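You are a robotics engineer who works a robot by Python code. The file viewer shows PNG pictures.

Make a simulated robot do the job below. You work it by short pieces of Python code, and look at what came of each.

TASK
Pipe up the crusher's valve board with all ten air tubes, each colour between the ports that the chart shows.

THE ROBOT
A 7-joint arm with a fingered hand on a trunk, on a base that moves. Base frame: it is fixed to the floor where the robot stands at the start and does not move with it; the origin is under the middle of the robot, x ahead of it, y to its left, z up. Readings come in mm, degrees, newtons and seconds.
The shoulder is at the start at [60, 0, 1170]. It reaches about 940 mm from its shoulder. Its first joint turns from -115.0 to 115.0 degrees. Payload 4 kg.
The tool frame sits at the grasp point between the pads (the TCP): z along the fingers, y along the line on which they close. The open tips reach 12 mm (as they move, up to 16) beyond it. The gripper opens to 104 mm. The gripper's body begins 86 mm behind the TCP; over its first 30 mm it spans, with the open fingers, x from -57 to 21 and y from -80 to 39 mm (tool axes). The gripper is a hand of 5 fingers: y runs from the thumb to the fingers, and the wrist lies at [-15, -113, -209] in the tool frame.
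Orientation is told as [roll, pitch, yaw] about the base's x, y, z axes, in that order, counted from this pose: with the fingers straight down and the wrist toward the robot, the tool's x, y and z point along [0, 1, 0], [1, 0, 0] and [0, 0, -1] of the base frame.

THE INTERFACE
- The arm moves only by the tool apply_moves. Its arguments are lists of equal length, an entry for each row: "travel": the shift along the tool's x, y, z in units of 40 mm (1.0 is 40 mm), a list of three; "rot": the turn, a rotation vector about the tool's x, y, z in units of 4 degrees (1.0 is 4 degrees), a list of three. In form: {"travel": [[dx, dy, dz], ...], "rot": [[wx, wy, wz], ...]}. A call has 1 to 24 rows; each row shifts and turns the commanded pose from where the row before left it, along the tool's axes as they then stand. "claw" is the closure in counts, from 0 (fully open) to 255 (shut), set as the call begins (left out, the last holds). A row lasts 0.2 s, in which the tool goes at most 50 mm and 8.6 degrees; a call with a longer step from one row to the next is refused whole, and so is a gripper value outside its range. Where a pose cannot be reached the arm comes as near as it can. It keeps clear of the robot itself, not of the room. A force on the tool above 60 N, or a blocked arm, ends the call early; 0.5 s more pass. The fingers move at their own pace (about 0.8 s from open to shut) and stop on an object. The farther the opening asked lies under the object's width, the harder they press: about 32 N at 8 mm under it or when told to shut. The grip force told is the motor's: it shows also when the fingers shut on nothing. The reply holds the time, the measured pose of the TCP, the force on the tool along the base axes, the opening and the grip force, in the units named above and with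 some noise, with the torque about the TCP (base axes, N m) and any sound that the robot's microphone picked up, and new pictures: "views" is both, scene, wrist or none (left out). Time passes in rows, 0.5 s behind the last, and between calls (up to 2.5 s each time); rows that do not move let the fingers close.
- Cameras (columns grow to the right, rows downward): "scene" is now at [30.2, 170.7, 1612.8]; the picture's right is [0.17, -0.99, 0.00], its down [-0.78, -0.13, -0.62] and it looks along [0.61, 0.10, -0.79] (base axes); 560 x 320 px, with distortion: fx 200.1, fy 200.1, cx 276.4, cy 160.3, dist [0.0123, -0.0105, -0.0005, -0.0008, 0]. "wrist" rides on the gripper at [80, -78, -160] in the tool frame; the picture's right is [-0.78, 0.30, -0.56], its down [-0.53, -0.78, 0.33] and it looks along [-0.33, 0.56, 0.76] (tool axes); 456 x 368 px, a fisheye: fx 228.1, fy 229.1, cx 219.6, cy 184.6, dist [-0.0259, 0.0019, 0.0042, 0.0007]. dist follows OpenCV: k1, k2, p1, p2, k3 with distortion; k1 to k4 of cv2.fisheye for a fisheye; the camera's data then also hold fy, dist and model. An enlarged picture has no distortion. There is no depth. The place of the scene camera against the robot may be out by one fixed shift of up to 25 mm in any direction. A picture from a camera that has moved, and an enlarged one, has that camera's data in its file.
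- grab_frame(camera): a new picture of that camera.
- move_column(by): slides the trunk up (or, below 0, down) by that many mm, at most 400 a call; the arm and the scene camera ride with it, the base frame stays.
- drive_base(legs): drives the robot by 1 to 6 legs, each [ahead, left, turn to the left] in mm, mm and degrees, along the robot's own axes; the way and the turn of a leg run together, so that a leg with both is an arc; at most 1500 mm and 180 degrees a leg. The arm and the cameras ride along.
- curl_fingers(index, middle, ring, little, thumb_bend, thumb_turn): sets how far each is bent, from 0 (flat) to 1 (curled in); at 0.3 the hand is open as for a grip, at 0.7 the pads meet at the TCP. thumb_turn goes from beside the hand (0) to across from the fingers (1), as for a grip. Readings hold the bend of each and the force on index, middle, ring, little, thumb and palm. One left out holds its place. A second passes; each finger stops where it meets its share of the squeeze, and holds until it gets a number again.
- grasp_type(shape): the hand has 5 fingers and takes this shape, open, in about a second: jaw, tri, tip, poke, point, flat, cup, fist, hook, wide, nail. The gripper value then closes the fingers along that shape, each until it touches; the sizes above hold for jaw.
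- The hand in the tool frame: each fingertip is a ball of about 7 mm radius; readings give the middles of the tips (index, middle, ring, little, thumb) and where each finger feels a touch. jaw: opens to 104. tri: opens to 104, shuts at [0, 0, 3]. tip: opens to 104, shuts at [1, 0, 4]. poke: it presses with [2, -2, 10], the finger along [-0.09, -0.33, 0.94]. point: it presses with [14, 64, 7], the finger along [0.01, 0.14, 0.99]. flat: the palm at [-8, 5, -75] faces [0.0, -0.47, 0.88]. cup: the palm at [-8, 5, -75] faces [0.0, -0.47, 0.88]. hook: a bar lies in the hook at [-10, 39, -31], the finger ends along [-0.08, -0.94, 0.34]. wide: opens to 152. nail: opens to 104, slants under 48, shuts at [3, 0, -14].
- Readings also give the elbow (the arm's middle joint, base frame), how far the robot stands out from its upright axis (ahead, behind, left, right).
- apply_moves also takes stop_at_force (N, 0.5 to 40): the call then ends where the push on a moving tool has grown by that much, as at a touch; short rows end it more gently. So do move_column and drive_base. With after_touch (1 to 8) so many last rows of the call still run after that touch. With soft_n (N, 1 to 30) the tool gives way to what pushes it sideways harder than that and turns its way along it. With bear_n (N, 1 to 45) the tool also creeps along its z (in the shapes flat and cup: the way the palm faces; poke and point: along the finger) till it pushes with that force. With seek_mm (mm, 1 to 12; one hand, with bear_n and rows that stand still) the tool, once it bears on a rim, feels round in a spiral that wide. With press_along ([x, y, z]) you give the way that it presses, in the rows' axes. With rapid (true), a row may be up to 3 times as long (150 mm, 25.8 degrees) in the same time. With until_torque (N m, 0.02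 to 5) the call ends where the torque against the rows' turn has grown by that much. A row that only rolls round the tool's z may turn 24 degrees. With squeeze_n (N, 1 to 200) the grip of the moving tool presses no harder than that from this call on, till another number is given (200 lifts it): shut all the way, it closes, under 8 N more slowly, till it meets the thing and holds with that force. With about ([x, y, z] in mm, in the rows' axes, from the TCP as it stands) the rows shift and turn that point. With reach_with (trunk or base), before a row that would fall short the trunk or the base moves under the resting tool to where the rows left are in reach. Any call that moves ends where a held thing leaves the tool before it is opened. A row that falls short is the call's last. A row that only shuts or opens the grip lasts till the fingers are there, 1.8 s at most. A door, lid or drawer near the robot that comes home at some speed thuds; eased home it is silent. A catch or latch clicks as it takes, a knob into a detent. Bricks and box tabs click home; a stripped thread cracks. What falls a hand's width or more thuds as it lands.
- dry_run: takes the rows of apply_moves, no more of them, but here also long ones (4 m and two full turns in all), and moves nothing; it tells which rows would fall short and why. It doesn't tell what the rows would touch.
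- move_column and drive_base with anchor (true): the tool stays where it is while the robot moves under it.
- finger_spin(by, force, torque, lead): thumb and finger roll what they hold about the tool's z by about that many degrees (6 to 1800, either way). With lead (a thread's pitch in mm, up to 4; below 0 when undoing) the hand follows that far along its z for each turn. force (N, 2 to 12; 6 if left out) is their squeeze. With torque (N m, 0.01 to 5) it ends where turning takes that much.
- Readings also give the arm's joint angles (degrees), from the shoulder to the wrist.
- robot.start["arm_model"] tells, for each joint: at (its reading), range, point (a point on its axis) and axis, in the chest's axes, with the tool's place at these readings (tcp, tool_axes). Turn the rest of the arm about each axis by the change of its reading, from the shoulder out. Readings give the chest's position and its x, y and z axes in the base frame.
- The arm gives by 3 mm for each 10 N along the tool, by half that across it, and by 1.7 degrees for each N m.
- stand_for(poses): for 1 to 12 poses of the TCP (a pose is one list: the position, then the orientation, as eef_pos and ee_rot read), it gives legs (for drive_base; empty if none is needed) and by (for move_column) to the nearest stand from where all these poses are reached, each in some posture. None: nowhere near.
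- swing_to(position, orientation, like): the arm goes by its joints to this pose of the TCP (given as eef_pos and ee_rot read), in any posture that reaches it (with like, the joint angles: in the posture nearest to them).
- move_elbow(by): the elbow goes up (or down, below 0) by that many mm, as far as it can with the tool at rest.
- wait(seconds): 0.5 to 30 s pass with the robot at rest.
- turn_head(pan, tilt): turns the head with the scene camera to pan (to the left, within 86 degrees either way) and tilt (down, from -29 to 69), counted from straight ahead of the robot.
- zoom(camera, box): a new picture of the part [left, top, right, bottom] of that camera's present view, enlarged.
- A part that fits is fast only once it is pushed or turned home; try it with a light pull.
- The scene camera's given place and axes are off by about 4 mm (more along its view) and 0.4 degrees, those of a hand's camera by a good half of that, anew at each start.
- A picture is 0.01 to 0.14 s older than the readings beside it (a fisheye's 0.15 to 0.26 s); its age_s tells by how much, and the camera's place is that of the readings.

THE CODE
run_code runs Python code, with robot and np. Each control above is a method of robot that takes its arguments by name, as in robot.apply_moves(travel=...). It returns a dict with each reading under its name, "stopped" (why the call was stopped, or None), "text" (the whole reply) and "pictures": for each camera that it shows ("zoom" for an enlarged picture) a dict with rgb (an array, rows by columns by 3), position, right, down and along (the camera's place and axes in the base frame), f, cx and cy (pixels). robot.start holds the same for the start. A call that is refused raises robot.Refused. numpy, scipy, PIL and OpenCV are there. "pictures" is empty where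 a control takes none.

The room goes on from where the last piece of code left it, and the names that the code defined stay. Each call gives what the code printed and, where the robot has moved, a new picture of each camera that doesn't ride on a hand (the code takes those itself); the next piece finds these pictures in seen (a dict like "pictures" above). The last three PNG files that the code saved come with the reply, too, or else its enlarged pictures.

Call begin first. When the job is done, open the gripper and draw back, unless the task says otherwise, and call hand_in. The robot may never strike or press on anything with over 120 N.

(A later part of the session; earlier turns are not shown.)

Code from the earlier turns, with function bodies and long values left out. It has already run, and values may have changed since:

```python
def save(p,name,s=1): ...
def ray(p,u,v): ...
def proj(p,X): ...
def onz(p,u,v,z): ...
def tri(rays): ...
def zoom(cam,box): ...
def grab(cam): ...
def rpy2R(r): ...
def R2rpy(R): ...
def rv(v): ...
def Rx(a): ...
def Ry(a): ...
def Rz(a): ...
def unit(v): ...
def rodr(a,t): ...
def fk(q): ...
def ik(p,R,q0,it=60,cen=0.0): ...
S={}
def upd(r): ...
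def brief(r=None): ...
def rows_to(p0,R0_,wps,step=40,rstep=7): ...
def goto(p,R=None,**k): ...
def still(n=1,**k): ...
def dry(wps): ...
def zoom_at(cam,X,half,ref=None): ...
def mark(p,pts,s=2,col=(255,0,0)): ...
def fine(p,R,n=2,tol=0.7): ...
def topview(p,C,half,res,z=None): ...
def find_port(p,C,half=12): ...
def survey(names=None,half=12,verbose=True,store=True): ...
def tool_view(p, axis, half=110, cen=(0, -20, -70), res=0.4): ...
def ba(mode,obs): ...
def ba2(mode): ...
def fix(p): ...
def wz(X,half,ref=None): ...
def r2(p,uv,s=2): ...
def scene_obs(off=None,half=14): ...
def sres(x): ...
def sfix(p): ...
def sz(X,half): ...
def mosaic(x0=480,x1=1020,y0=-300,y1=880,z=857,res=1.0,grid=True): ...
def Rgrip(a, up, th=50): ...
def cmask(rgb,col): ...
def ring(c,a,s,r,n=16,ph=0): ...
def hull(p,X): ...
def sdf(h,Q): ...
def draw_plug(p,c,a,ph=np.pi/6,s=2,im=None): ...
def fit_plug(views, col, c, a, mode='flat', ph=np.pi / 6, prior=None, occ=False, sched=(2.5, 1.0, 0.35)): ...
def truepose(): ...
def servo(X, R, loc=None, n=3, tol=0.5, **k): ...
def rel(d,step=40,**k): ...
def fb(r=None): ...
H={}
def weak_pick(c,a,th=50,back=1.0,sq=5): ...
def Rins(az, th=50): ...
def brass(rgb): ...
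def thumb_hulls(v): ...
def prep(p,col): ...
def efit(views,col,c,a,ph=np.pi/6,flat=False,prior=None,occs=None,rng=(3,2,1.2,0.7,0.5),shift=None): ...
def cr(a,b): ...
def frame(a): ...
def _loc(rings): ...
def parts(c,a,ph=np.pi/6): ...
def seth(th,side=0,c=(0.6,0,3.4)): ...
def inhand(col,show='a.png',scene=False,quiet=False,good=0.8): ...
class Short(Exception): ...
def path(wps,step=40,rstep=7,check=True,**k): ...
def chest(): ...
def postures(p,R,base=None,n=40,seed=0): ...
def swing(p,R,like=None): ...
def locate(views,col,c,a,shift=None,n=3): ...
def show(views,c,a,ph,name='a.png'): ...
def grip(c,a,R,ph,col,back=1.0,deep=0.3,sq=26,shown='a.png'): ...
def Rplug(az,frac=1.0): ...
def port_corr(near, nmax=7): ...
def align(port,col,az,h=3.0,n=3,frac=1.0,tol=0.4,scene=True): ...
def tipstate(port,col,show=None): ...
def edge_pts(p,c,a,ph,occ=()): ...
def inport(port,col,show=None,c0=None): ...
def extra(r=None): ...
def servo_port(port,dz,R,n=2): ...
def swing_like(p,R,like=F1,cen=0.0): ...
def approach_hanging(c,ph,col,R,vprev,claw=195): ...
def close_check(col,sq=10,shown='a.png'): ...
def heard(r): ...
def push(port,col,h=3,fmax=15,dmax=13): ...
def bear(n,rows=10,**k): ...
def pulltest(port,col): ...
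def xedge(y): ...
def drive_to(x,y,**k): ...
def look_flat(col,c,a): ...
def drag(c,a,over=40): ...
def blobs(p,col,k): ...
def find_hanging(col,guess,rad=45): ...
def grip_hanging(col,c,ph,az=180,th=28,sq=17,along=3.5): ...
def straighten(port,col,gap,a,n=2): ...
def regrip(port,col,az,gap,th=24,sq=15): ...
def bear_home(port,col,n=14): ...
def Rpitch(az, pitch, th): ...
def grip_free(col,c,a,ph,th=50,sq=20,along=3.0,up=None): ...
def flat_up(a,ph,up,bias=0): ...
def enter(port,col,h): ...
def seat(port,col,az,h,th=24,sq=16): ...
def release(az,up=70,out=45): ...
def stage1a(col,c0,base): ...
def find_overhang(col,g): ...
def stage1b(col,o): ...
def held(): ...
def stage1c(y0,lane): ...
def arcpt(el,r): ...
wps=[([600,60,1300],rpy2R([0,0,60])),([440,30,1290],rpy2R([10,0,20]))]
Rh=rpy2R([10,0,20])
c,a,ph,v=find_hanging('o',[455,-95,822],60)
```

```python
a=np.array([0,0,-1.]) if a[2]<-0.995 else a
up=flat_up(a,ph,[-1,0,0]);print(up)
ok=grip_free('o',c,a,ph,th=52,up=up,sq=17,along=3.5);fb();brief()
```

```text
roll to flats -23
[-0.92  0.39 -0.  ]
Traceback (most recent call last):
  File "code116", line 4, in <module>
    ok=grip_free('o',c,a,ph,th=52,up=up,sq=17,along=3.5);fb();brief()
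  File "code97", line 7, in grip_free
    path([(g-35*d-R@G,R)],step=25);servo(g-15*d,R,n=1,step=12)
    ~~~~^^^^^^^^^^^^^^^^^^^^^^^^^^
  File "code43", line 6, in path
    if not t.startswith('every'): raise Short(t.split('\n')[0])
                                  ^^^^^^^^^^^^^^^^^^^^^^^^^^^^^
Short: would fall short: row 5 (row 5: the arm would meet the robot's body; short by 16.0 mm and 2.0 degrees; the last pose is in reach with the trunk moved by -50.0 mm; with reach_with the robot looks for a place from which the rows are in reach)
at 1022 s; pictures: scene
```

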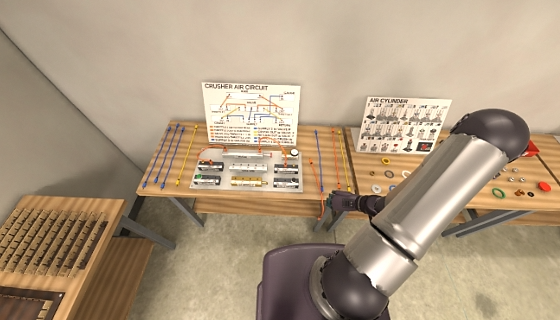

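```python
drive_to(10,-10);upd(robot.move_column(by=-110));brief()
ok=grip_free('o',c,a,ph,th=52,up=up,sq=17,along=3.5);fb();brief()
```

```text
t 1024.9 p [382.8, -111.8, 851.7] rot [-31.9, -0.3, 89.9] F [0.1, -0.5, -0.9] w 24.4 q [47.0, 59.2, 1.6, 120.0, -102.1, -46.4, -44.4]
  before closing: plug moved [0.38 0.28 1.18] q [1.0]
  w 10.3 gf 10.6 tips [1.3, 11.1, 3.2] [-0.1, -12.1, 2.7] ff [8.0, 0.0, 0.1, 0.0, 8.0, 0.0] touch [[2.4, 7.0, 2.2], None, None, None, [-1.4, -7.5, 3.7]] F [-0.24, 0.11, -0.04]
inhand c [ 3.15 -0.33  6.18] theta 44.5 side -3.2 along 4.1 off 0.4 world a [ 0.1  -0.1  -0.99] tip [453.6  -87.23 692.53] q 0.86
  w 8.4 gf 16.9 tips [1.4, 9.6, 3.0] [-4.1, -10.9, 2.3] ff [15.0, 0.1, 0.0, 0.0, 15.2, 0.0] touch [[0.4, 5.5, 3.2], None, None, None, [-2.1, -6.2, 2.5]] F [0.05, -0.07, 0.08]
t 1035.7 p [449.7, -83.8, 720.9] rot [-52.1, 0.0, 67.1] F [0.05, -0.07, 0.08] w 8.4 q [53.1, 95.8, 14.3, 108.0, -55.6, -57.7, -97.0]
at 1036 s; pictures: scene, b.png, c.png
```

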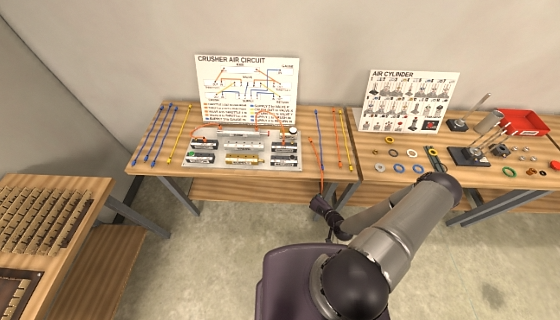

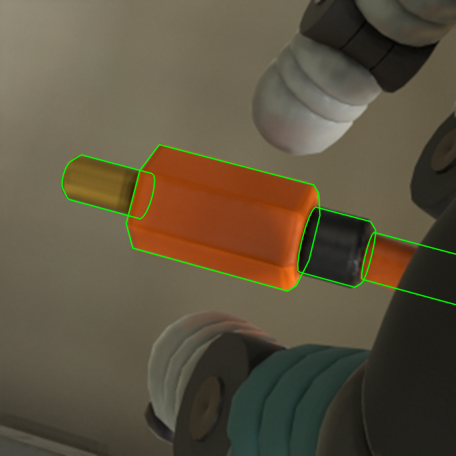

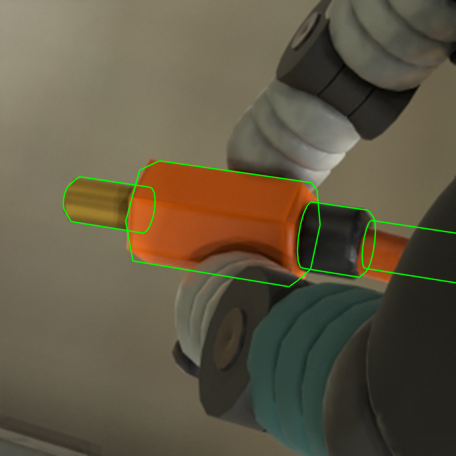

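```python
still(1,squeeze_n=13);R=S['R'].copy();R2=Rins(160,40)
r=path([([405,-85,770],R),([390,-85,850],R2),([420,-80,960],R2)],step=10);fb()
upd(robot.move_column(by=110,anchor=True))
r=path([([520,-60,1130],R2),([620,-45,1290],Rins(135,45))],step=16);fb();brief();upd(robot.wait(seconds=2));inhand('o','c.png')
save(sz([600,-50,1080],60),'a.png',1.5)
```

```text
w 6.6 gf 13.3 tips [1.4, 9.6, 3.0] [-3.8, -10.8, 3.5] ff [12.9, 0.1, 0.0, 0.1, 12.9, 0.0] touch [[0.2, 5.6, 3.0], None, None, None, [-2.6, -6.3, 3.7]] F [-0.5, 0.1, -0.4]
  w 6.7 gf 12.8 tips [1.4, 9.6, 3.0] [-4.1, -10.8, 2.8] ff [13.4, 0.1, 0.1, 0.0, 13.3, 0.1] touch [[-0.2, 6.2, 2.6], None, None, None, [-3.4, -6.6, 3.3]] F [-0.7, 0.1, -1.1]
t 1051.9 p [620.1, -46.1, 1292.1] rot [-45.4, 0.2, 45.0] F [-0.7, 0.1, -1.1] w 6.7 q [14.1, 15.1, 12.9, 111.4, -23.5, -2.0, -40.4]
inhand c [ 3.39 -1.93  5.11] theta 68.5 side -9.3 along 4.7 off 0.1 world a [-0.39  0.17 -0.91] tip [ 610.47  -42.93 1265.41] q 0.89
at 1055 s; pictures: scene, c.png, a.png
```

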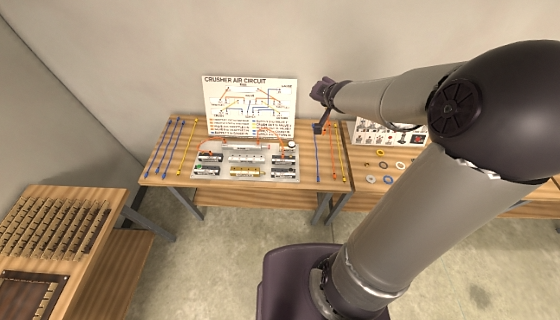

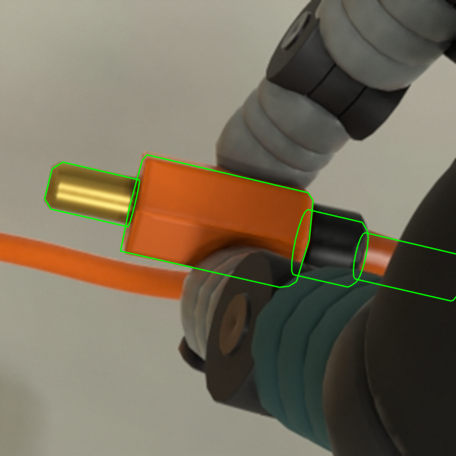

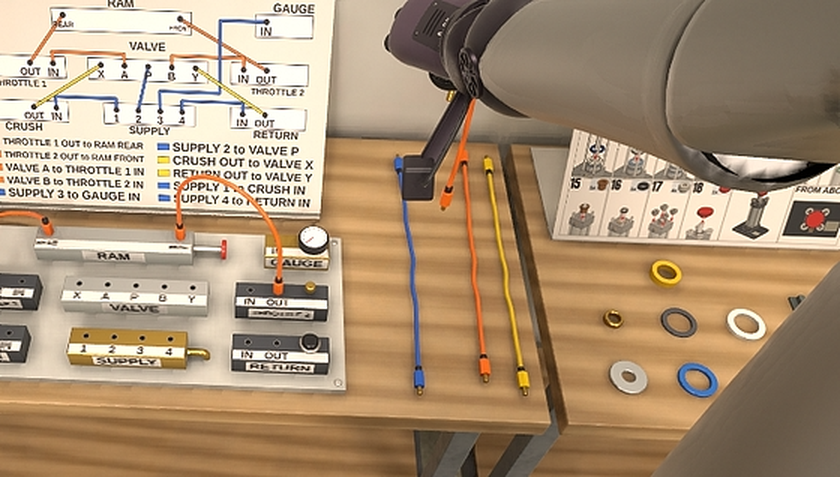

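```python
import inspect
print(S['p'],R2rpy(S['R']),H)
w=robot.grab_frame(camera='wrist')['pictures']['wrist']
s=robot.grab_frame(camera='scene')['pictures']['scene']
from PIL import Image
Image.fromarray(w['rgb']).resize((912,736)).save('w.png')
Image.fromarray(s['rgb']).resize((1120,640)).save('s.png')
```

```text
[ 619.7  -44.9 1291.6] [-45.1  -0.2  44.9] {'c': array([ 3.39, -1.93,  5.11]), 'a': array([ 0.92, -0.16,  0.36]), 'ph': np.float64(0.03470986009312954), 'im': array([[[177, 172, 155],
        [176, 172, 154],
        [177, 173, 155],
        ...,
        [ 20,  18,  16],
        [ 20,  18,  16],
        [ 22,  18,  16]],

       [[177, 173, 155],
        [176, 172, 155],
        [175, 172, 154],
        ...,
        [ 19,  17,  14],
        [ 20,  18,  16],
        [ 21,  18,  16]],

       [[177, 173, 155],
        [178, 174, 156],
        [177, 173, 156],
        ...,
        [ 19,  17,  14],
        [ 17,  16,  13],
        [ 17,  15,  13]],

       ...,

       [[143, 139, 122],
        [142, 138, 121],
        [141, 137, 120],
        ...,
        [ 30,  28,  24],
        [ 30,  28,  24],
        [ 29,  28,  24]],

       [[142, 137, 121],
        [143, 138, 122],
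        [142, 139, 121],
        ...,
        [ 29,  27,  23],
        [ 31,  29,  25],
        [ 28,  27,  23]],

       [[141, 136, 120],
        [142, 138, 122],
        [143, 139, 122],
        ...,
        [ 28,  25,  22],
        [ 29,  26,  23],
        [ 30,  28,  24]]], shape=(456, 456, 3), dtype=uint8), 'v': {'position': array([ 441.75,   20.94, 1348.45]), 'right': array([0.32, 0.1 , 0.94]), 'down': array([-0.11, -0.98,  0.14]), 'along': array([ 0.94, -0.15, -0.3 ]), 'f': 1537.3, 'cx': 296.8, 'cy': -71.9, 'age_s': 0.21, 'rgb': array([[[177, 172, 155],
        [176, 172, 154],
        [177, 173, 155],
        ...,
        [ 20,  18,  16],
        [ 20,  18,  16],
        [ 22,  18,  16]],

       [[177, 173, 155],
        [176, 172, 155],
        [175, 172, 154],
        ...,
        [ 19,  17,  14],
        [ 20,  18,  16],
        [ 21,  18,  16]],

       [[177, 173, 155],
        [178, 174, 156],
        [177, 173, 156],
        ...,
        [ 19,  17,  14],
        [ 17,  16,  13],
        [ 17,  15,  13]],

       ...,

       [[143, 139, 122],
        [142, 138, 121],
        [141, 137, 120],
        ...,
        [ 30,  28,  24],
        [ 30,  28,  24],
        [ 29,  28,  24]],

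       [[142, 137, 121],
        [143, 138, 122],
        [142, 139, 121],
        ...,
        [ 29,  27,  23],
        [ 31,  29,  25],
        [ 28,  27,  23]],

       [[141, 136, 120],
        [142, 138, 122],
        [143, 139, 122],
        ...,
        [ 28,  25,  22],
        [ 29,  26,  23],
        [ 30,  28,  24]]], shape=(456, 456, 3), dtype=uint8), 'R': array([[-0.5 ,  0.71,  0.5 ],
       [ 0.5 ,  0.71, -0.5 ],
       [-0.71,  0.  , -0.71]]), 'p': array([ 619.52,  -44.37, 1291.36]), '_col': 'o', '_m': {'sleeve': array([[0., 0., 0., ..., 0., 0., 0.],
       [0., 0., 0., ..., 0., 0., 0.],
       [0., 0., 0., ..., 0., 0., 0.],
       ...,
       [0., 0., 0., ..., 0., 0., 0.],
       [0., 0., 0., ..., 0., 0., 0.],
       [0., 0., 0., ..., 0., 0., 0.]], shape=(456, 456), dtype=float32), 'nip': array([[0., 0., 0., ..., 0., 0., 0.],
       [0., 0., 0., ..., 0., 0., 0.],
       [0., 0., 0., ..., 0., 0., 0.],
       ...,
       [0., 0., 0., ..., 0., 0., 0.],
       [0., 0., 0., ..., 0., 0., 0.],
       [0., 0., 0., ..., 0., 0., 0.]], shape=(456, 456), dtype=float32), 'collar': array([[0.  , 0.  , 0.  , ..., 0.99, 0.99, 0.97],
       [0.  , 0.  , 0.  , ..., 0.98, 0.99, 0.99],
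       [0.  , 0.  , 0.  , ..., 0.98, 0.99, 0.99],
       ...,
       [0.  , 0.  , 0.  , ..., 0.99, 0.99, 1.  ],
       [0.  , 0.  , 0.  , ..., 0.99, 0.99, 0.99],
       [0.  , 0.  , 0.  , ..., 0.99, 0.99, 0.99]], shape=(456, 456), dtype=float32)}, '_f': array([[[177., 172., 155.],
        [176., 172., 154.],
        [177., 173., 155.],
        ...,
        [ 20.,  18.,  16.],
        [ 20.,  18.,  16.],
        [ 22.,  18.,  16.]],

       [[177., 173., 155.],
        [176., 172., 155.],
        [175., 172., 154.],
        ...,
        [ 19.,  17.,  14.],
        [ 20.,  18.,  16.],
        [ 21.,  18.,  16.]],

       [[177., 173., 155.],
        [178., 174., 156.],
        [177., 173., 156.],
        ...,
        [ 19.,  17.,  14.],
        [ 17.,  16.,  13.],
        [ 17.,  15.,  13.]],

       ...,

       [[143., 139., 122.],
        [142., 138., 121.],
        [141., 137., 120.],
        ...,
        [ 30.,  28.,  24.],
        [ 30.,  28.,  24.],
        [ 29.,  28.,  24.]],

       [[142., 137., 121.],
        [143., 138., 122.],
        [142., 139., 121.],
        ...,
        [ 29.,  27.,  23.],
        [ 31.,  29.,  25.],
        [ 28.,  27.,  23.]],

       [[141., 136., 120.],
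        [142., 138., 122.],
        [143., 139., 122.],
        ...,
        [ 28.,  25.,  22.],
        [ 29.,  26.,  23.],
        [ 30.,  28.,  24.]]], shape=(456, 456, 3), dtype=float32)}, 'q': 0.8922520875930786, 'th': np.float64(68.49511538526558), 'side': np.float64(-9.324436799098956), 'tip': array([662.14,  98.01, 894.76]), 'f': <function port_corr.<locals>.<lambda> at 0x7fbd440427a0>, 'pa': array([-0.03, -0.04, -1.  ]), 'pc': array([662.81,  97.9 , 902.23])}
at 1058 s; pictures: w.png, s.png
```

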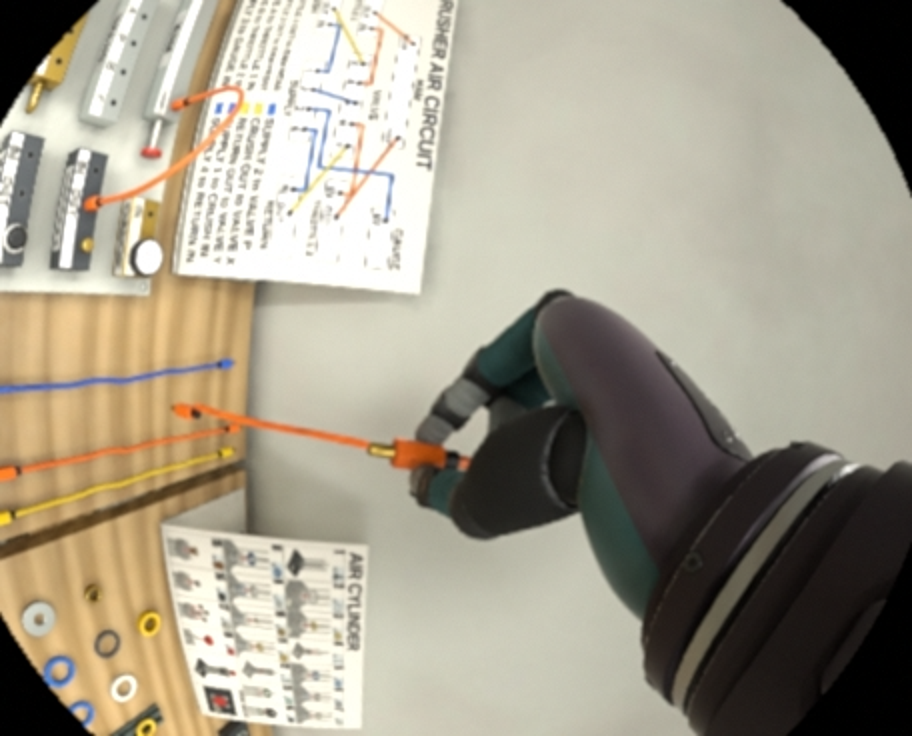

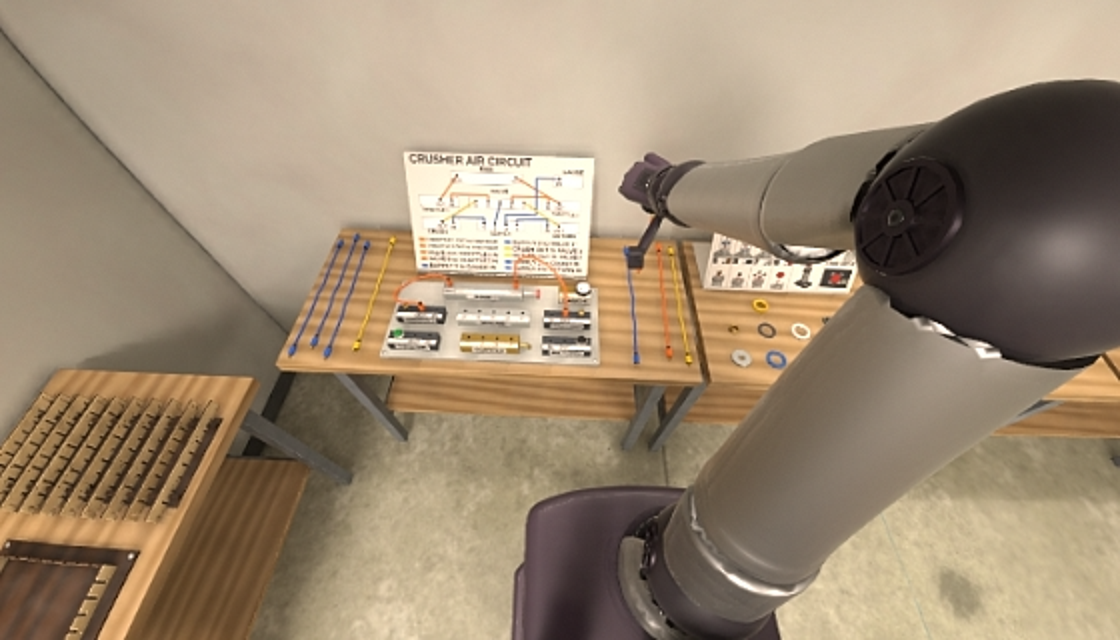

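```python
print(S['r']['text'])
c,a=inhand('o','a.png')
v=wz(c,120);save(v,'b.png',1.5)
```

```text
clock: 1054.0
eef_pos: [619.7, -44.9, 1291.6]
ee_rot: [-45.1, -0.2, 44.9]
contact_force: [0.2, -0.6, 0.5]
mean force: [-0.16, -0.1, -0.12]
wrist_torque: [0.01, 0.04, -0.02]
gripper_width: 7.1
gripper_force: 13.2
shape: tip
bend: [0.68, 1.0, 1.0, 1.0, 0.68, 1.0]
finger forces: [13.4, 0.0, 0.1, 0.1, 13.3, 0.0]
fingertips: [[1.4, 9.6, 3.0], [-7.1, -3.0, -58.5], [-25.3, -5.5, -66.5], [-36.8, -5.3, -69.9], [-3.1, -11.2, 3.6]]
touch: [[-0.5, 5.2, 3.0], -, -, -, [-2.6, -5.5, 2.4]]
joint angles: [16.2, 15.1, 15.1, 111.3, -23.9, -1.8, -40.1]
elbow: [155.1, -35.2, 1655.1]
trunk travel left (down, up): [-897.0, 93.0]
robot x, y, heading: [9.4, -8.7, -0.1]
stands out: [632.0, 276.0, 276.0, 276.0]
chest position: [11.3, -8.5, 1318.9]
chest axes: [[1.0, -0.0004, -0.0012], [0.0004, 1.0, -0.0005], [0.0012, 0.0005, 1.0]]
head pan, tilt: [0.1, 55.0]
inhand c [ 3.76 -1.82  4.38] theta 76.4 side -9.7 along 4.8 off -0.0 world a [-0.48  0.25 -0.84] tip [ 608.02  -40.54 1267.06] q 0.88
at 1064 s; pictures: a.png, b.png
```

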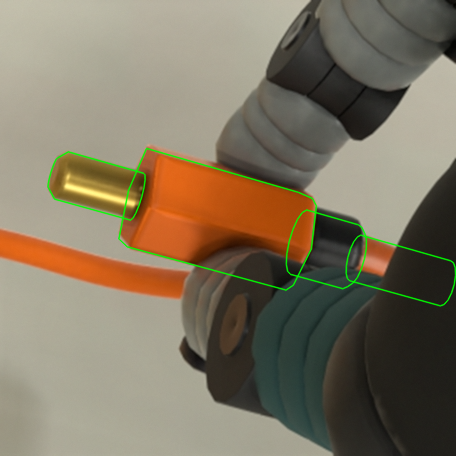

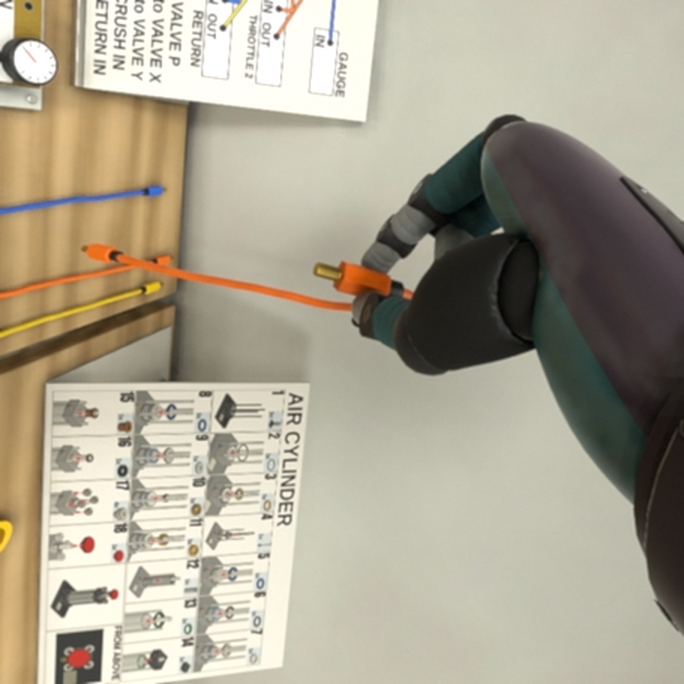

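```python
still(2,squeeze_n=17);fb()
still(2,squeeze_n=21);fb()
for i in range(3):
    inhand('o','a.png');upd(robot.wait(seconds=3));print(S['r']['clock']);fb()
inhand('o','a.png')
save(wz(S['p'],120),'b.png',1.5)
```

```text
w 4.6 gf 17.2 tips [3.0, 9.2, 4.1] [0.1, -11.1, 3.4] ff [16.8, 0.0, 0.0, 0.0, 16.7, 0.0] touch [[2.4, 6.2, 3.7], None, None, None, [1.1, -5.5, 4.0]] F [0.0, -0.17, -0.24]
  w 5.0 gf 21.1 tips [0.9, 9.4, 4.6] [-1.5, -11.3, 3.1] ff [20.4, 0.1, 0.1, 0.0, 20.5, 0.0] touch [[1.3, 5.6, 3.9], None, None, None, [-1.1, -5.8, 3.2]] F [0.36, -0.03, -0.41]
inhand c [ 4.72 -0.57  4.35] theta 89.3 side -0.7 along 5.0 off 0.4 world a [-0.5   0.49 -0.72] tip [ 607.25  -35.56 1270.08] q 0.96
1073.1
  w 5.9 gf 20.8 tips [3.0, 9.2, 4.0] [-5.0, -10.3, 2.0] ff [21.1, 0.0, 0.1, 0.0, 21.1, 0.1] touch [[1.3, 5.3, 3.4], None, None, None, [-3.0, -5.5, 2.7]] F [0.02, 0.01, -0.26]
inhand c [ 2.53 -2.29  4.43] theta 92.2 side -20.3 along 3.9 off 1.6 world a [-0.73  0.24 -0.64] tip [ 602.08  -43.31 1273.31] q 0.77
1078.9
  w 5.7 gf 20.7 tips [2.4, 9.1, 2.8] [-2.7, -11.7, 3.1] ff [20.7, 0.0, 0.0, 0.0, 20.7, 0.0] touch [[0.6, 4.4, 3.2], None, None, None, [-2.5, -6.8, 2.7]] F [0.28, -0.06, -0.33]
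inhand c [ 3.54 -1.78  4.28] theta 97.5 side -11.2 along 3.5 off 1.8 world a [-0.69  0.42 -0.6 ] tip [ 602.61  -39.12 1273.53] q 0.90
1082.9
  w 5.7 gf 20.7 tips [2.4, 9.1, 2.8] [-3.8, -11.1, 3.0] ff [20.7, 0.0, 0.0, 0.0, 20.7, 0.1] touch [[0.9, 4.9, 2.1], None, None, None, [-2.3, -6.8, 3.1]] F [0.14, -0.11, -0.29]
inhand c [ 3.07 -1.85  4.17] theta 100.2 side -13.2 along 3.6 off 1.9 world a [-0.73  0.41 -0.56] tip [ 602.05  -39.62 1274.77] q 0.93
at 1084 s; pictures: scene, a.png, b.png
```

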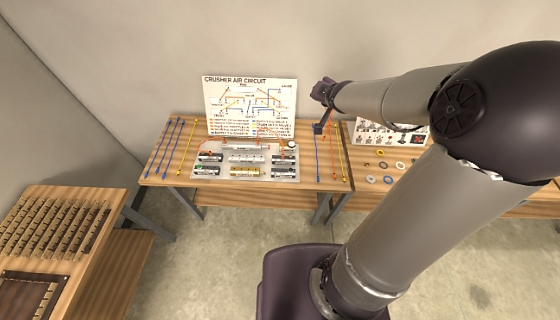

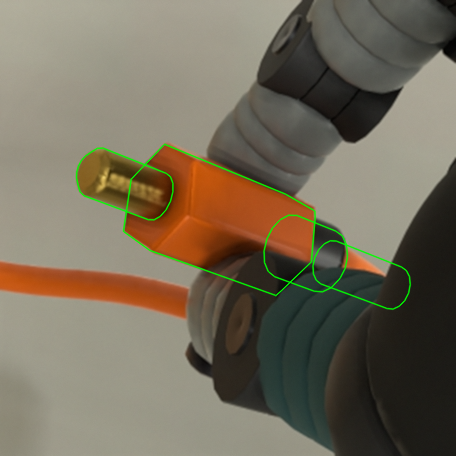

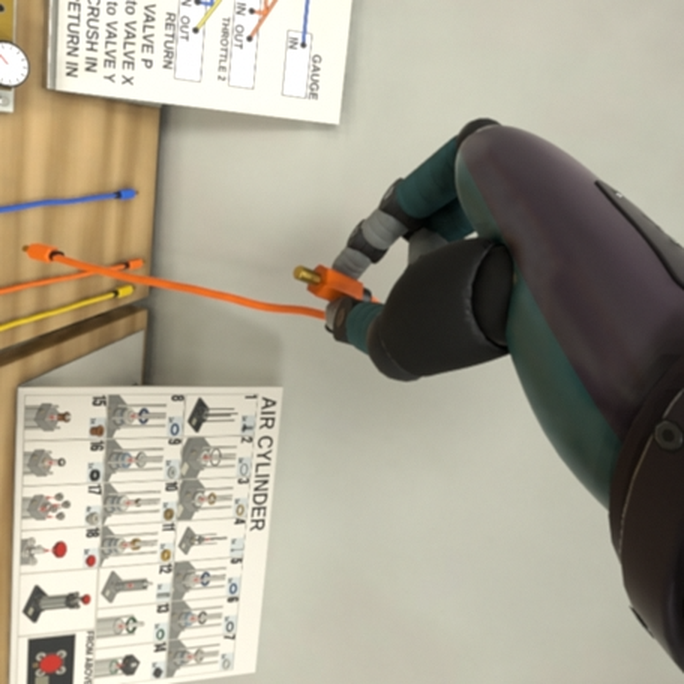

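```python
still(1,squeeze_n=13)
R0=rpy2R([0,0,0]);Rm=rpy2R([10,0,-25])
print(dry([([620,-30,1310],R0),([395,-30,1310],R0),([395,-30,1000],R0),([520,-25,970],Rm),([650,-25,930],Rm),([812,-25,885],Rm)]))
path([([620,-30,1310],R0)],step=15,rstep=5);fb()
path([([395,-30,1310],R0)],step=12);upd(robot.wait(seconds=1.5));fb();brief()
save(grab('wrist'),'w.png',1.5)
```

```text
every row is in reach
fingertips at the last pose, as now bent (base frame): [[820.0, -27.0, 879.0], [802.0, -40.0, 940.0], [792.0, -55.0, 944.0], [786.0, -66.0, 946.0], [801.0, -19.0, 880.0]]
  w 5.9 gf 12.7 tips [0.9, 9.3, 4.2] [-2.7, -11.6, 2.6] ff [12.6, 0.0, 0.0, 0.1, 12.6, 0.0] touch [[-0.2, 5.1, 2.9], None, None, None, [-3.1, -5.5, 3.1]] F [-0.4, 0.6, 0.2]
  w 7.0 gf 12.8 tips [1.1, 9.2, 2.9] [-3.7, -11.9, 3.6] ff [13.4, 0.0, 0.0, 0.1, 13.4, 0.0] touch [[0.2, 4.8, 3.0], None, None, None, [-3.7, -7.2, 3.0]] F [-0.13, -0.08, -0.25]
t 1099.3 p [395.6, -30.4, 1310.2] rot [0.4, 0.2, 0.0] F [-0.13, -0.08, -0.25] w 7.0 q [-86.8, 44.6, -126.9, 129.6, 67.8, 63.8, -64.7]
at 1099 s; pictures: scene, w.png
```

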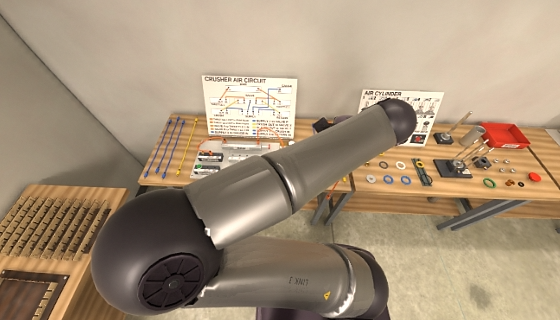

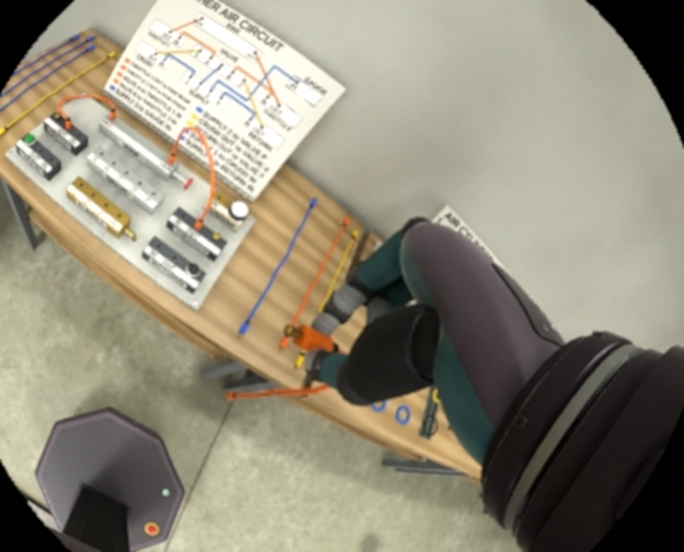

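```python
path([([400,-20,1010],R0)],step=14);upd(robot.wait(seconds=1));fb();brief();print(S['r']['elbow'])
w=fix(grab('wrist'));save(w,'w.png',1.5)
inhand('o','a.png')
```

```text
w 7.0 gf 13.3 tips [1.1, 9.2, 2.9] [-2.6, -11.9, 3.3] ff [13.4, 0.0, 0.1, 0.0, 13.4, 0.0] touch [[0.2, 4.8, 3.1], None, None, None, [-1.1, -7.5, 3.3]] F [0.2, 0.07, -0.16]
t 1105.2 p [402.5, -21.0, 1010.5] rot [-0.1, -0.3, -0.3] F [0.2, 0.07, -0.16] w 7.0 q [-49.6, 70.7, -54.5, 139.9, 149.1, 60.5, -114.1]
[282.5, 241.5, 1432.6]
inhand c [ 3.44 -2.17  2.74] theta 105.4 side -10.3 along 4.2 off 0.8 world a [-0.17  0.95  0.26] tip [ 396.9     4.15 1013.68] q 0.89
at 1105 s; pictures: scene, w.png, a.png
```

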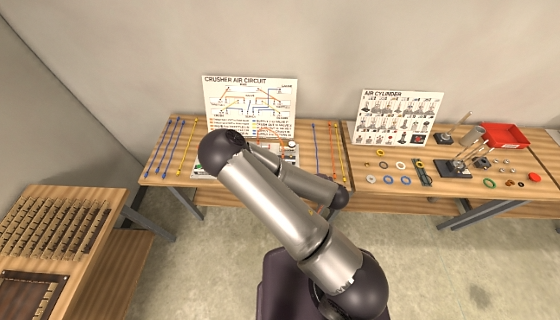

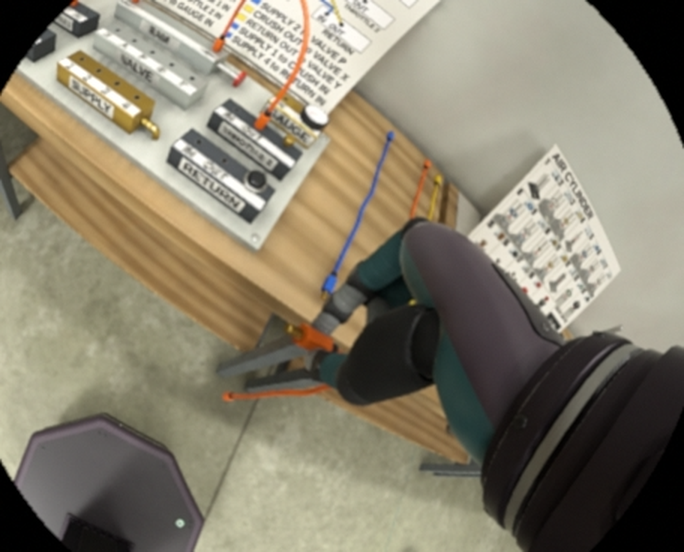

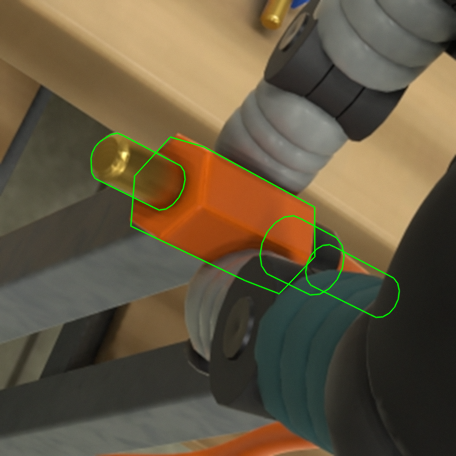

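```python
Rm=rpy2R([12,0,-28])
path([([470,5,995],rpy2R([5,0,-15])),([560,-3,970],Rm),([660,-20,940],Rm),([780,-28,900],Rm)],step=10,rstep=4,stop_at_force=None) if False else None
r=path([([470,5,995],rpy2R([5,0,-15])),([560,-3,970],Rm),([660,-20,940],Rm),([780,-28,900],Rm)],step=10,rstep=4);still(2);fb();brief()
save(grab('wrist'),'w.png',1.5);save(sz([620,-45,850],45),'a.png',1.6)
```

```text
w 6.9 gf 13.3 tips [1.0, 8.8, 4.6] [-3.6, -11.2, 3.4] ff [12.7, 0.0, 0.0, 0.0, 13.1, 0.1] touch [[1.2, 4.9, 3.1], None, None, None, [-2.9, -6.8, 2.7]] F [-0.15, 0.13, 0.35]
t 1115.6 p [778.2, -26.4, 898.3] rot [11.8, -0.1, -27.7] F [-0.15, 0.13, 0.35] w 6.9 q [2.5, 82.1, 1.9, 56.0, 114.1, -8.7, -88.2]
at 1116 s; pictures: scene, w.png, a.png
```

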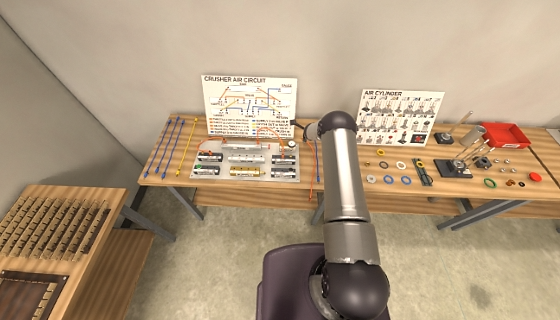

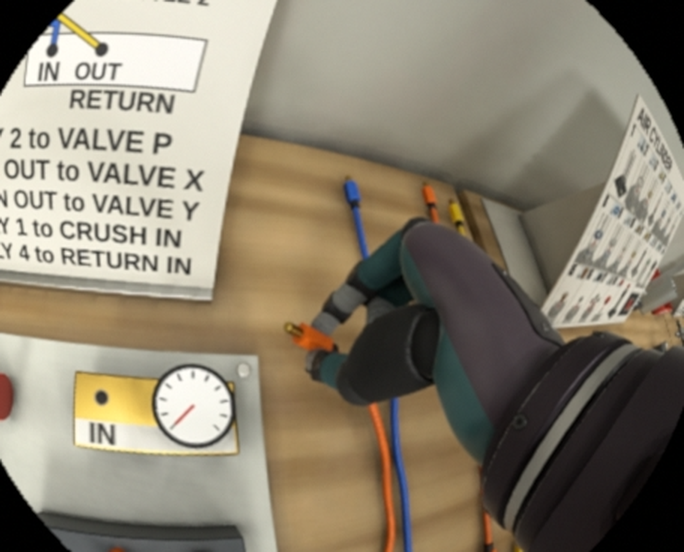

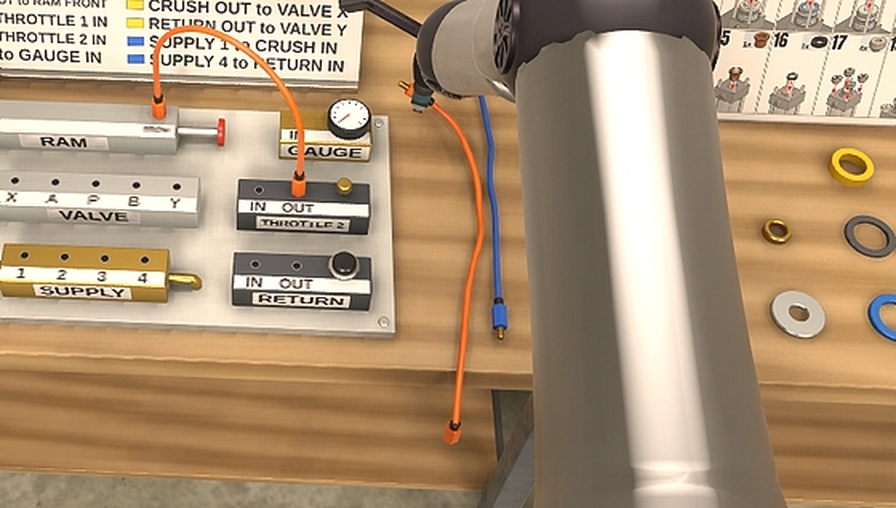

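```python
r=path([([806,-32,876],Rm)],step=6,rstep=4);still(1);fb()
still(4,claw=200);path([([800,-36,950],Rm)],step=15)
save(sz([640,-45,850],45),'b.png',1.6)
wps=[([650,-45,1030],Rins(140,10)),([520,-45,1000],Rins(180,25)),([440,-50,955],Rins(180,32))]
print(dry(wps))
path(wps,step=30);upd(robot.wait(seconds=2));brief()
c,a,ph,v=find_hanging('o',[485,-55,775],50);print(c,a,ph)
save(wz(c+[0,0,30],60),'a.png',1.3)
```

```text
w 6.9 gf 12.7 tips [1.0, 8.8, 4.6] [-3.6, -11.2, 3.4] ff [12.7, 0.0, 0.0, 0.0, 13.1, 0.0] touch [[0.6, 4.3, 3.4], None, None, None, [-3.0, -6.4, 3.2]] F [-0.29, 0.06, -0.4]
would fall short: row 5, 6, 7, 8, 9, 10 (row 5: joint 7 at its end (1 is at the shoulder); short by 17.0 mm and 9.0 degrees; another posture of the arm reaches the last pose; with reach_with the robot looks for a place from which the rows are in reach)
fingertips at the last pose, as now bent (base frame): [[444.0, -33.0, 953.0], [423.0, -55.0, 1001.0], [433.0, -58.0, 1017.0], [439.0, -59.0, 1028.0], [443.0, -70.0, 954.0]]
Traceback (most recent call last):
  File "code127", line 6, in <module>
    path(wps,step=30);upd(robot.wait(seconds=2));brief()
    ~~~~^^^^^^^^^^^^^
  File "code43", line 6, in path
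    if not t.startswith('every'): raise Short(t.split('\n')[0])
                                  ^^^^^^^^^^^^^^^^^^^^^^^^^^^^^
Short: would fall short: row 5, 6, 7, 8, 9, 10 (row 5: joint 7 at its end (1 is at the shoulder); short by 17.0 mm and 9.0 degrees; another posture of the arm reaches the last pose; with reach_with the robot looks for a place from which the rows are in reach)
at 1124 s; pictures: scene, b.png
```

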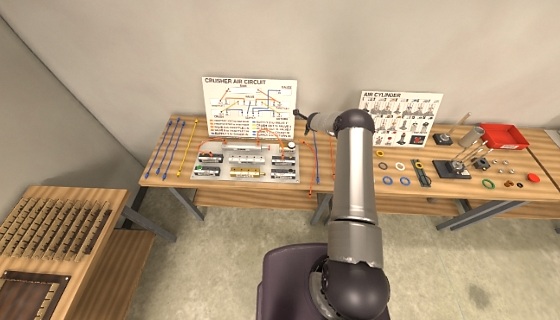

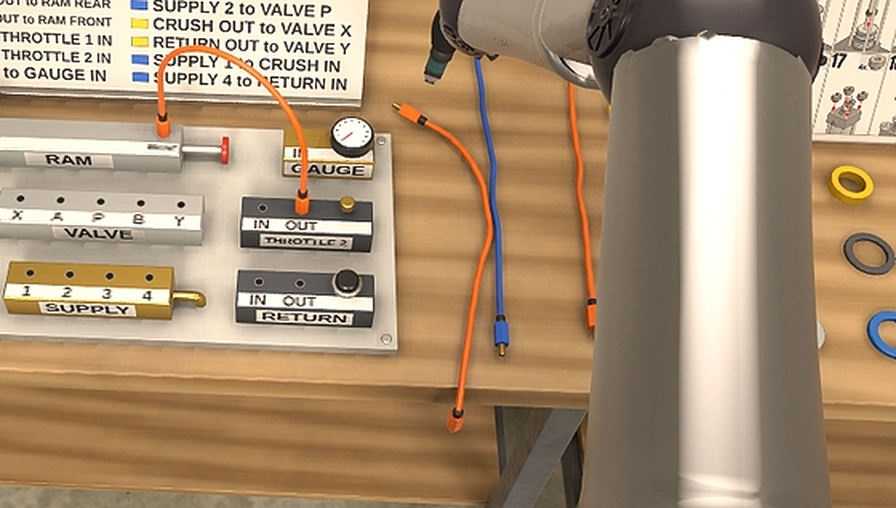

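```python
path([([700,-60,1050],Rm),([560,-70,1150],Rm)],step=35)
swing_like([470,-60,1080],Rins(180,32));brief()
path([([440,-50,955],Rins(180,32))],step=30);upd(robot.wait(seconds=1));brief()
c,a,ph,v=find_hanging('o',[485,-50,775],50);print(c,a,ph)
save(wz(c+[0,0,30],60),'a.png',1.3)
```

```text
t 1132.5 p [470.0, -60.6, 1079.9] rot [-31.9, 0.0, 90.0] F [-0.2, 0.0, 0.0] w 22.8 q [35.8, 38.6, 8.2, 120.5, -106.6, -44.3, -15.8]
t 1135.0 p [437.3, -47.8, 956.1] rot [-31.9, 0.0, 90.0] F [0.03, 0.01, -0.02] w 22.8 q [40.1, 60.7, 10.9, 119.0, -90.4, -37.9, -45.0]
plug c [475.01 -38.97 831.57] a [-0.01 -0.   -1.  ] q [0.97 0.62] shift [-0.    0.   -0.62  0.07]
[475.01 -38.97 831.57] [-0.01 -0.   -1.  ] 0.4473497968852654
at 1135 s; pictures: scene, c.png, a.png
```

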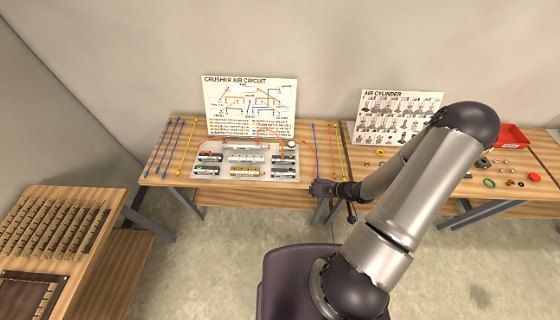

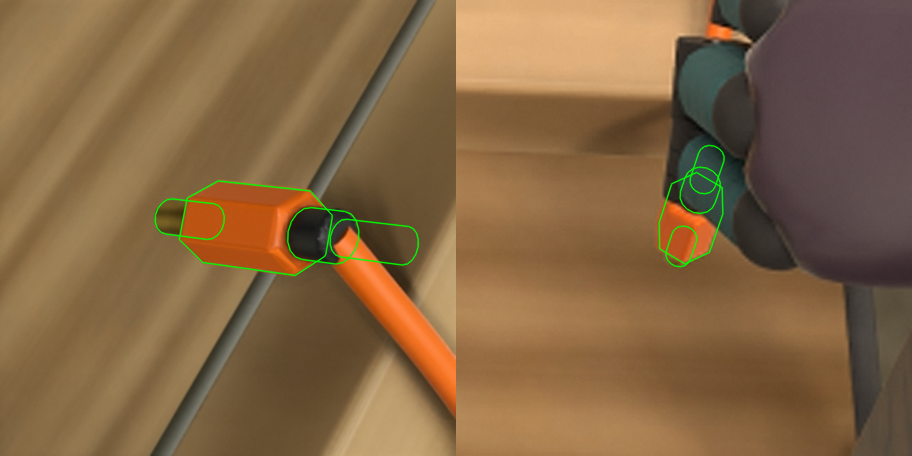

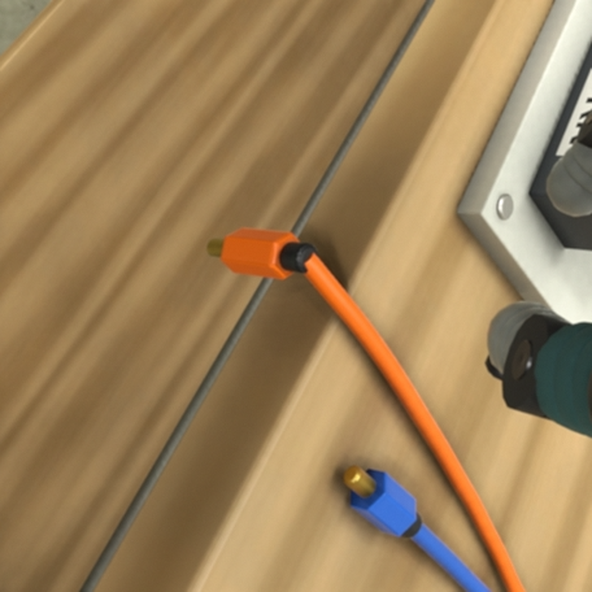

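```python
up=flat_up(a,ph,[-1,0,0]);az=np.degrees(np.arctan2(up[1],up[0]))%360;print(az)
ok=grip_hanging('o',c,ph,az=az,th=38,sq=14);print(ok);brief()
```

```text
roll to flats -4
175.62964857139812
  w 12.1 gf 4.4 tips [1.6, 12.5, 4.0] [0.5, -10.6, 2.8] ff [3.1, 0.0, 0.1, 0.0, 3.1, 0.0] touch [[2.5, 7.7, 2.2], None, None, None, [3.3, -5.3, 0.4]] F [-0.02, -0.15, 0.0]
inhand c [4.8  1.24 2.62] theta 40.7 side -3.2 along 1.8 off -3.4 world a [-0.05 -0.05 -1.  ] tip [471.16 -38.85 810.56] q 0.94
  w 10.2 gf 9.8 tips [0.8, 9.6, 3.5] [-1.6, -13.5, 2.6] ff [7.6, 0.0, 0.0, 0.0, 7.5, 0.0] touch [[2.4, 4.6, 3.6], None, None, None, [-0.2, -7.7, 4.2]] F [0.06, -0.02, 0.16]
inhand c [ 4.   -2.21  5.68] theta 38.0 side -6.8 along 4.8 off -1.9 world a [-0.   -0.12 -0.99] tip [471.62 -43.5  810.64] q 0.81
True
t 1150.9 p [471.4, -38.4, 840.9] rot [-38.2, 0.0, 85.8] F [-0.09, -0.01, -0.36] w 9.5 q [39.6, 84.0, 12.5, 104.2, -73.9, -40.4, -66.8]
at 1151 s; pictures: scene, c.png
```

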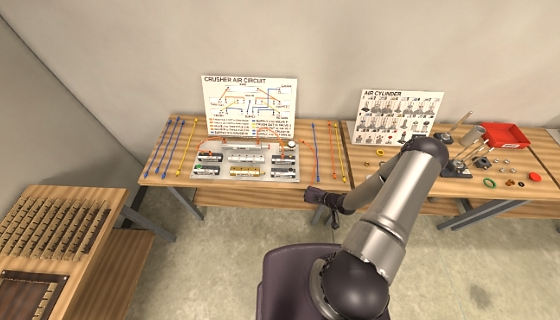

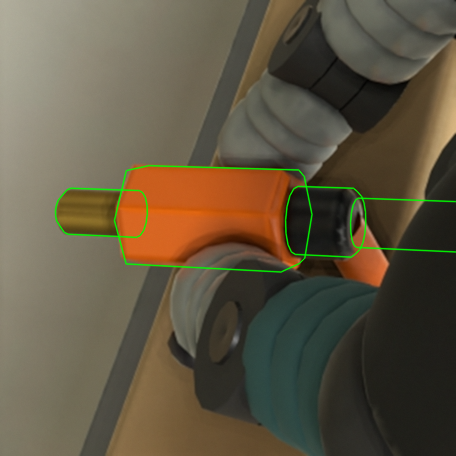

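```python
def flatang():
    # angle between the pinch line and the nearest flat normal
    R=S['tR'];a=R@H['a'];u,w=frame(unit(a));y=R[:,1];an=np.arctan2(y@w,y@u)
    return np.degrees((H['ph']-an+np.pi/6)%(np.pi/3)-np.pi/6)
inhand('o','a.png');print(flatang());fb()
R1=Rins(180,38)
path([([465,-39,900],R1),([520,-40,1080],R1),([620,-40,1285],R1)],step=14,rstep=4);fb();assert held()
path([([630,-40,1290],Rins(125,38)),([630,-40,1290],Rins(70,38))],step=10,rstep=6);upd(robot.wait(seconds=1));fb();brief()
inhand('o','b.png');save(grab('wrist'),'w.png',1.5)
```

```text
inhand c [ 3.65 -1.31  6.92] theta 38.5 side -5.9 along 4.3 off -0.2 world a [-0.01 -0.1  -0.99] tip [472.54 -42.36 809.84] q 0.81
7.730483118205681
  w 9.5 gf 14.1 tips [1.0, 10.2, 4.7] [0.6, -12.2, 2.6] ff [11.1, 0.0, 0.0, 0.0, 11.1, 0.0] touch [[0.8, 6.3, 3.4], None, None, None, [-0.9, -7.1, 3.2]] F [-0.09, -0.01, -0.36]
  w 6.8 gf 13.8 tips [9.3, 6.4, 3.9] [-5.2, -10.0, 1.4] ff [10.5, 0.0, 0.0, 0.1, 11.0, 0.1] touch [[6.4, 3.8, 3.0], None, None, None, [-1.2, -5.6, 2.6]] F [0.3, -0.4, -1.0]
  w 6.5 gf 14.0 tips [8.9, 6.3, 3.4] [-6.1, -9.0, 2.7] ff [10.7, 0.0, 0.0, 0.1, 11.0, 0.0] touch [[6.4, 4.1, 2.4], None, None, None, [-1.6, -6.8, 2.9]] F [0.03, 0.04, -0.51]
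t 1165.4 p [631.6, -39.5, 1291.9] rot [-38.2, -0.2, -20.1] F [0.03, 0.04, -0.51] w 6.5 q [-55.7, 77.2, -100.2, 82.1, -129.4, -57.8, 163.8]
inhand c [ 3.64 -4.43  6.41] theta 34.7 side -40.4 along 5.1 off 0.1 world a [-0.62  0.18 -0.76] tip [ 613.02  -35.15 1266.94] q 0.71
at 1168 s; pictures: scene, a.png, b.png, w.png
```

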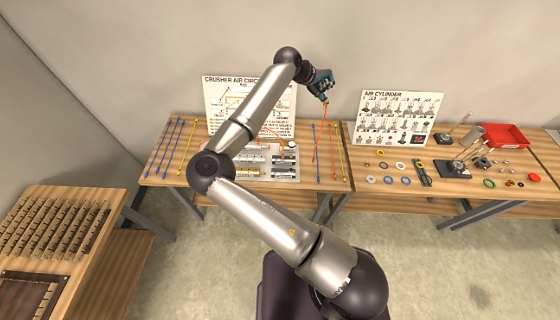

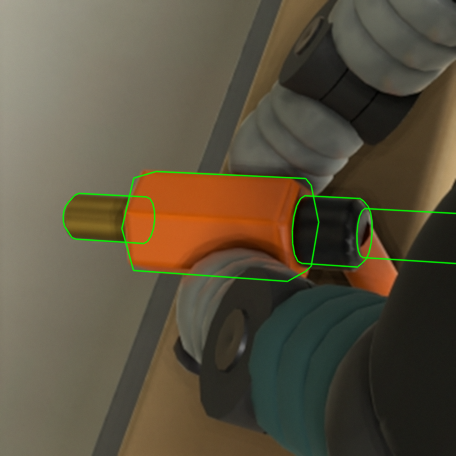

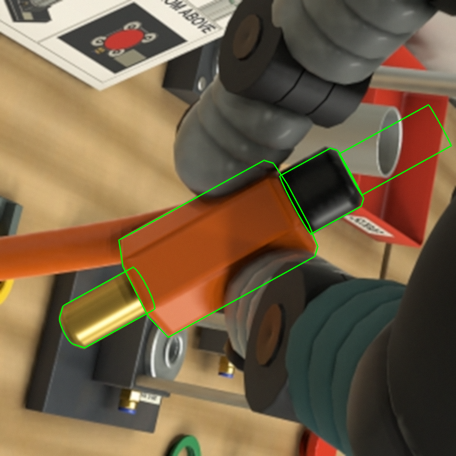

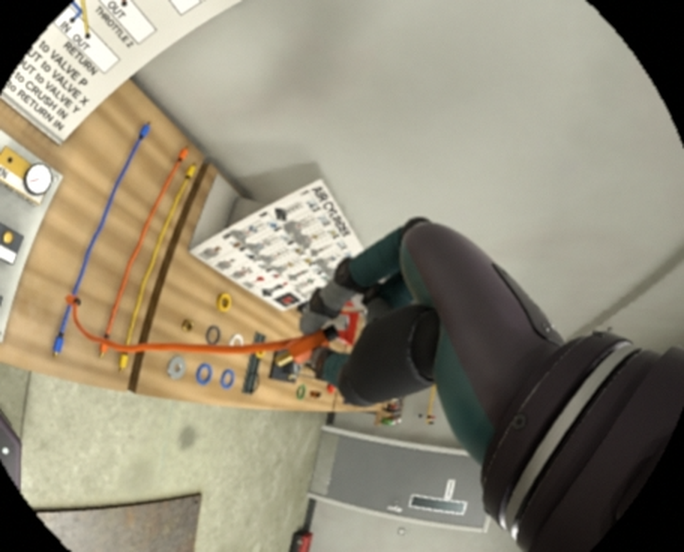

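```python
still(3,squeeze_n=10);fb()
still(3,squeeze_n=8);fb()
inhand('o','b.png');print(flatang());print(S['r']['bend'])
```

```text
w 4.9 gf 10.2 tips [1.1, 7.6, 4.4] [-5.9, -12.1, 3.0] ff [11.0, 0.0, 0.0, 0.0, 10.9, 0.0] touch [[-0.1, 4.9, 3.1], None, None, None, [-3.4, -6.8, 3.4]] F [0.03, -0.29, -0.36]
  w 3.0 gf 7.5 tips [2.5, 9.7, 5.1] [-3.8, -11.8, 3.2] ff [8.9, 0.0, 0.1, 0.1, 8.7, 0.0] touch [[1.4, 4.4, 3.6], None, None, None, [-3.6, -6.6, 4.4]] F [-0.05, 0.04, -0.51]
inhand c [ 2.54 -3.19  7.89] theta 42.5 side -16.6 along 5.3 off 0.2 world a [-0.24  0.16 -0.96] tip [ 621.93  -37.58 1262.13] q 0.91
3.5842442257282787
[0.67, 1.0, 1.0, 1.0, 0.68, 1.0]
at 1173 s; pictures: scene, b.png
```

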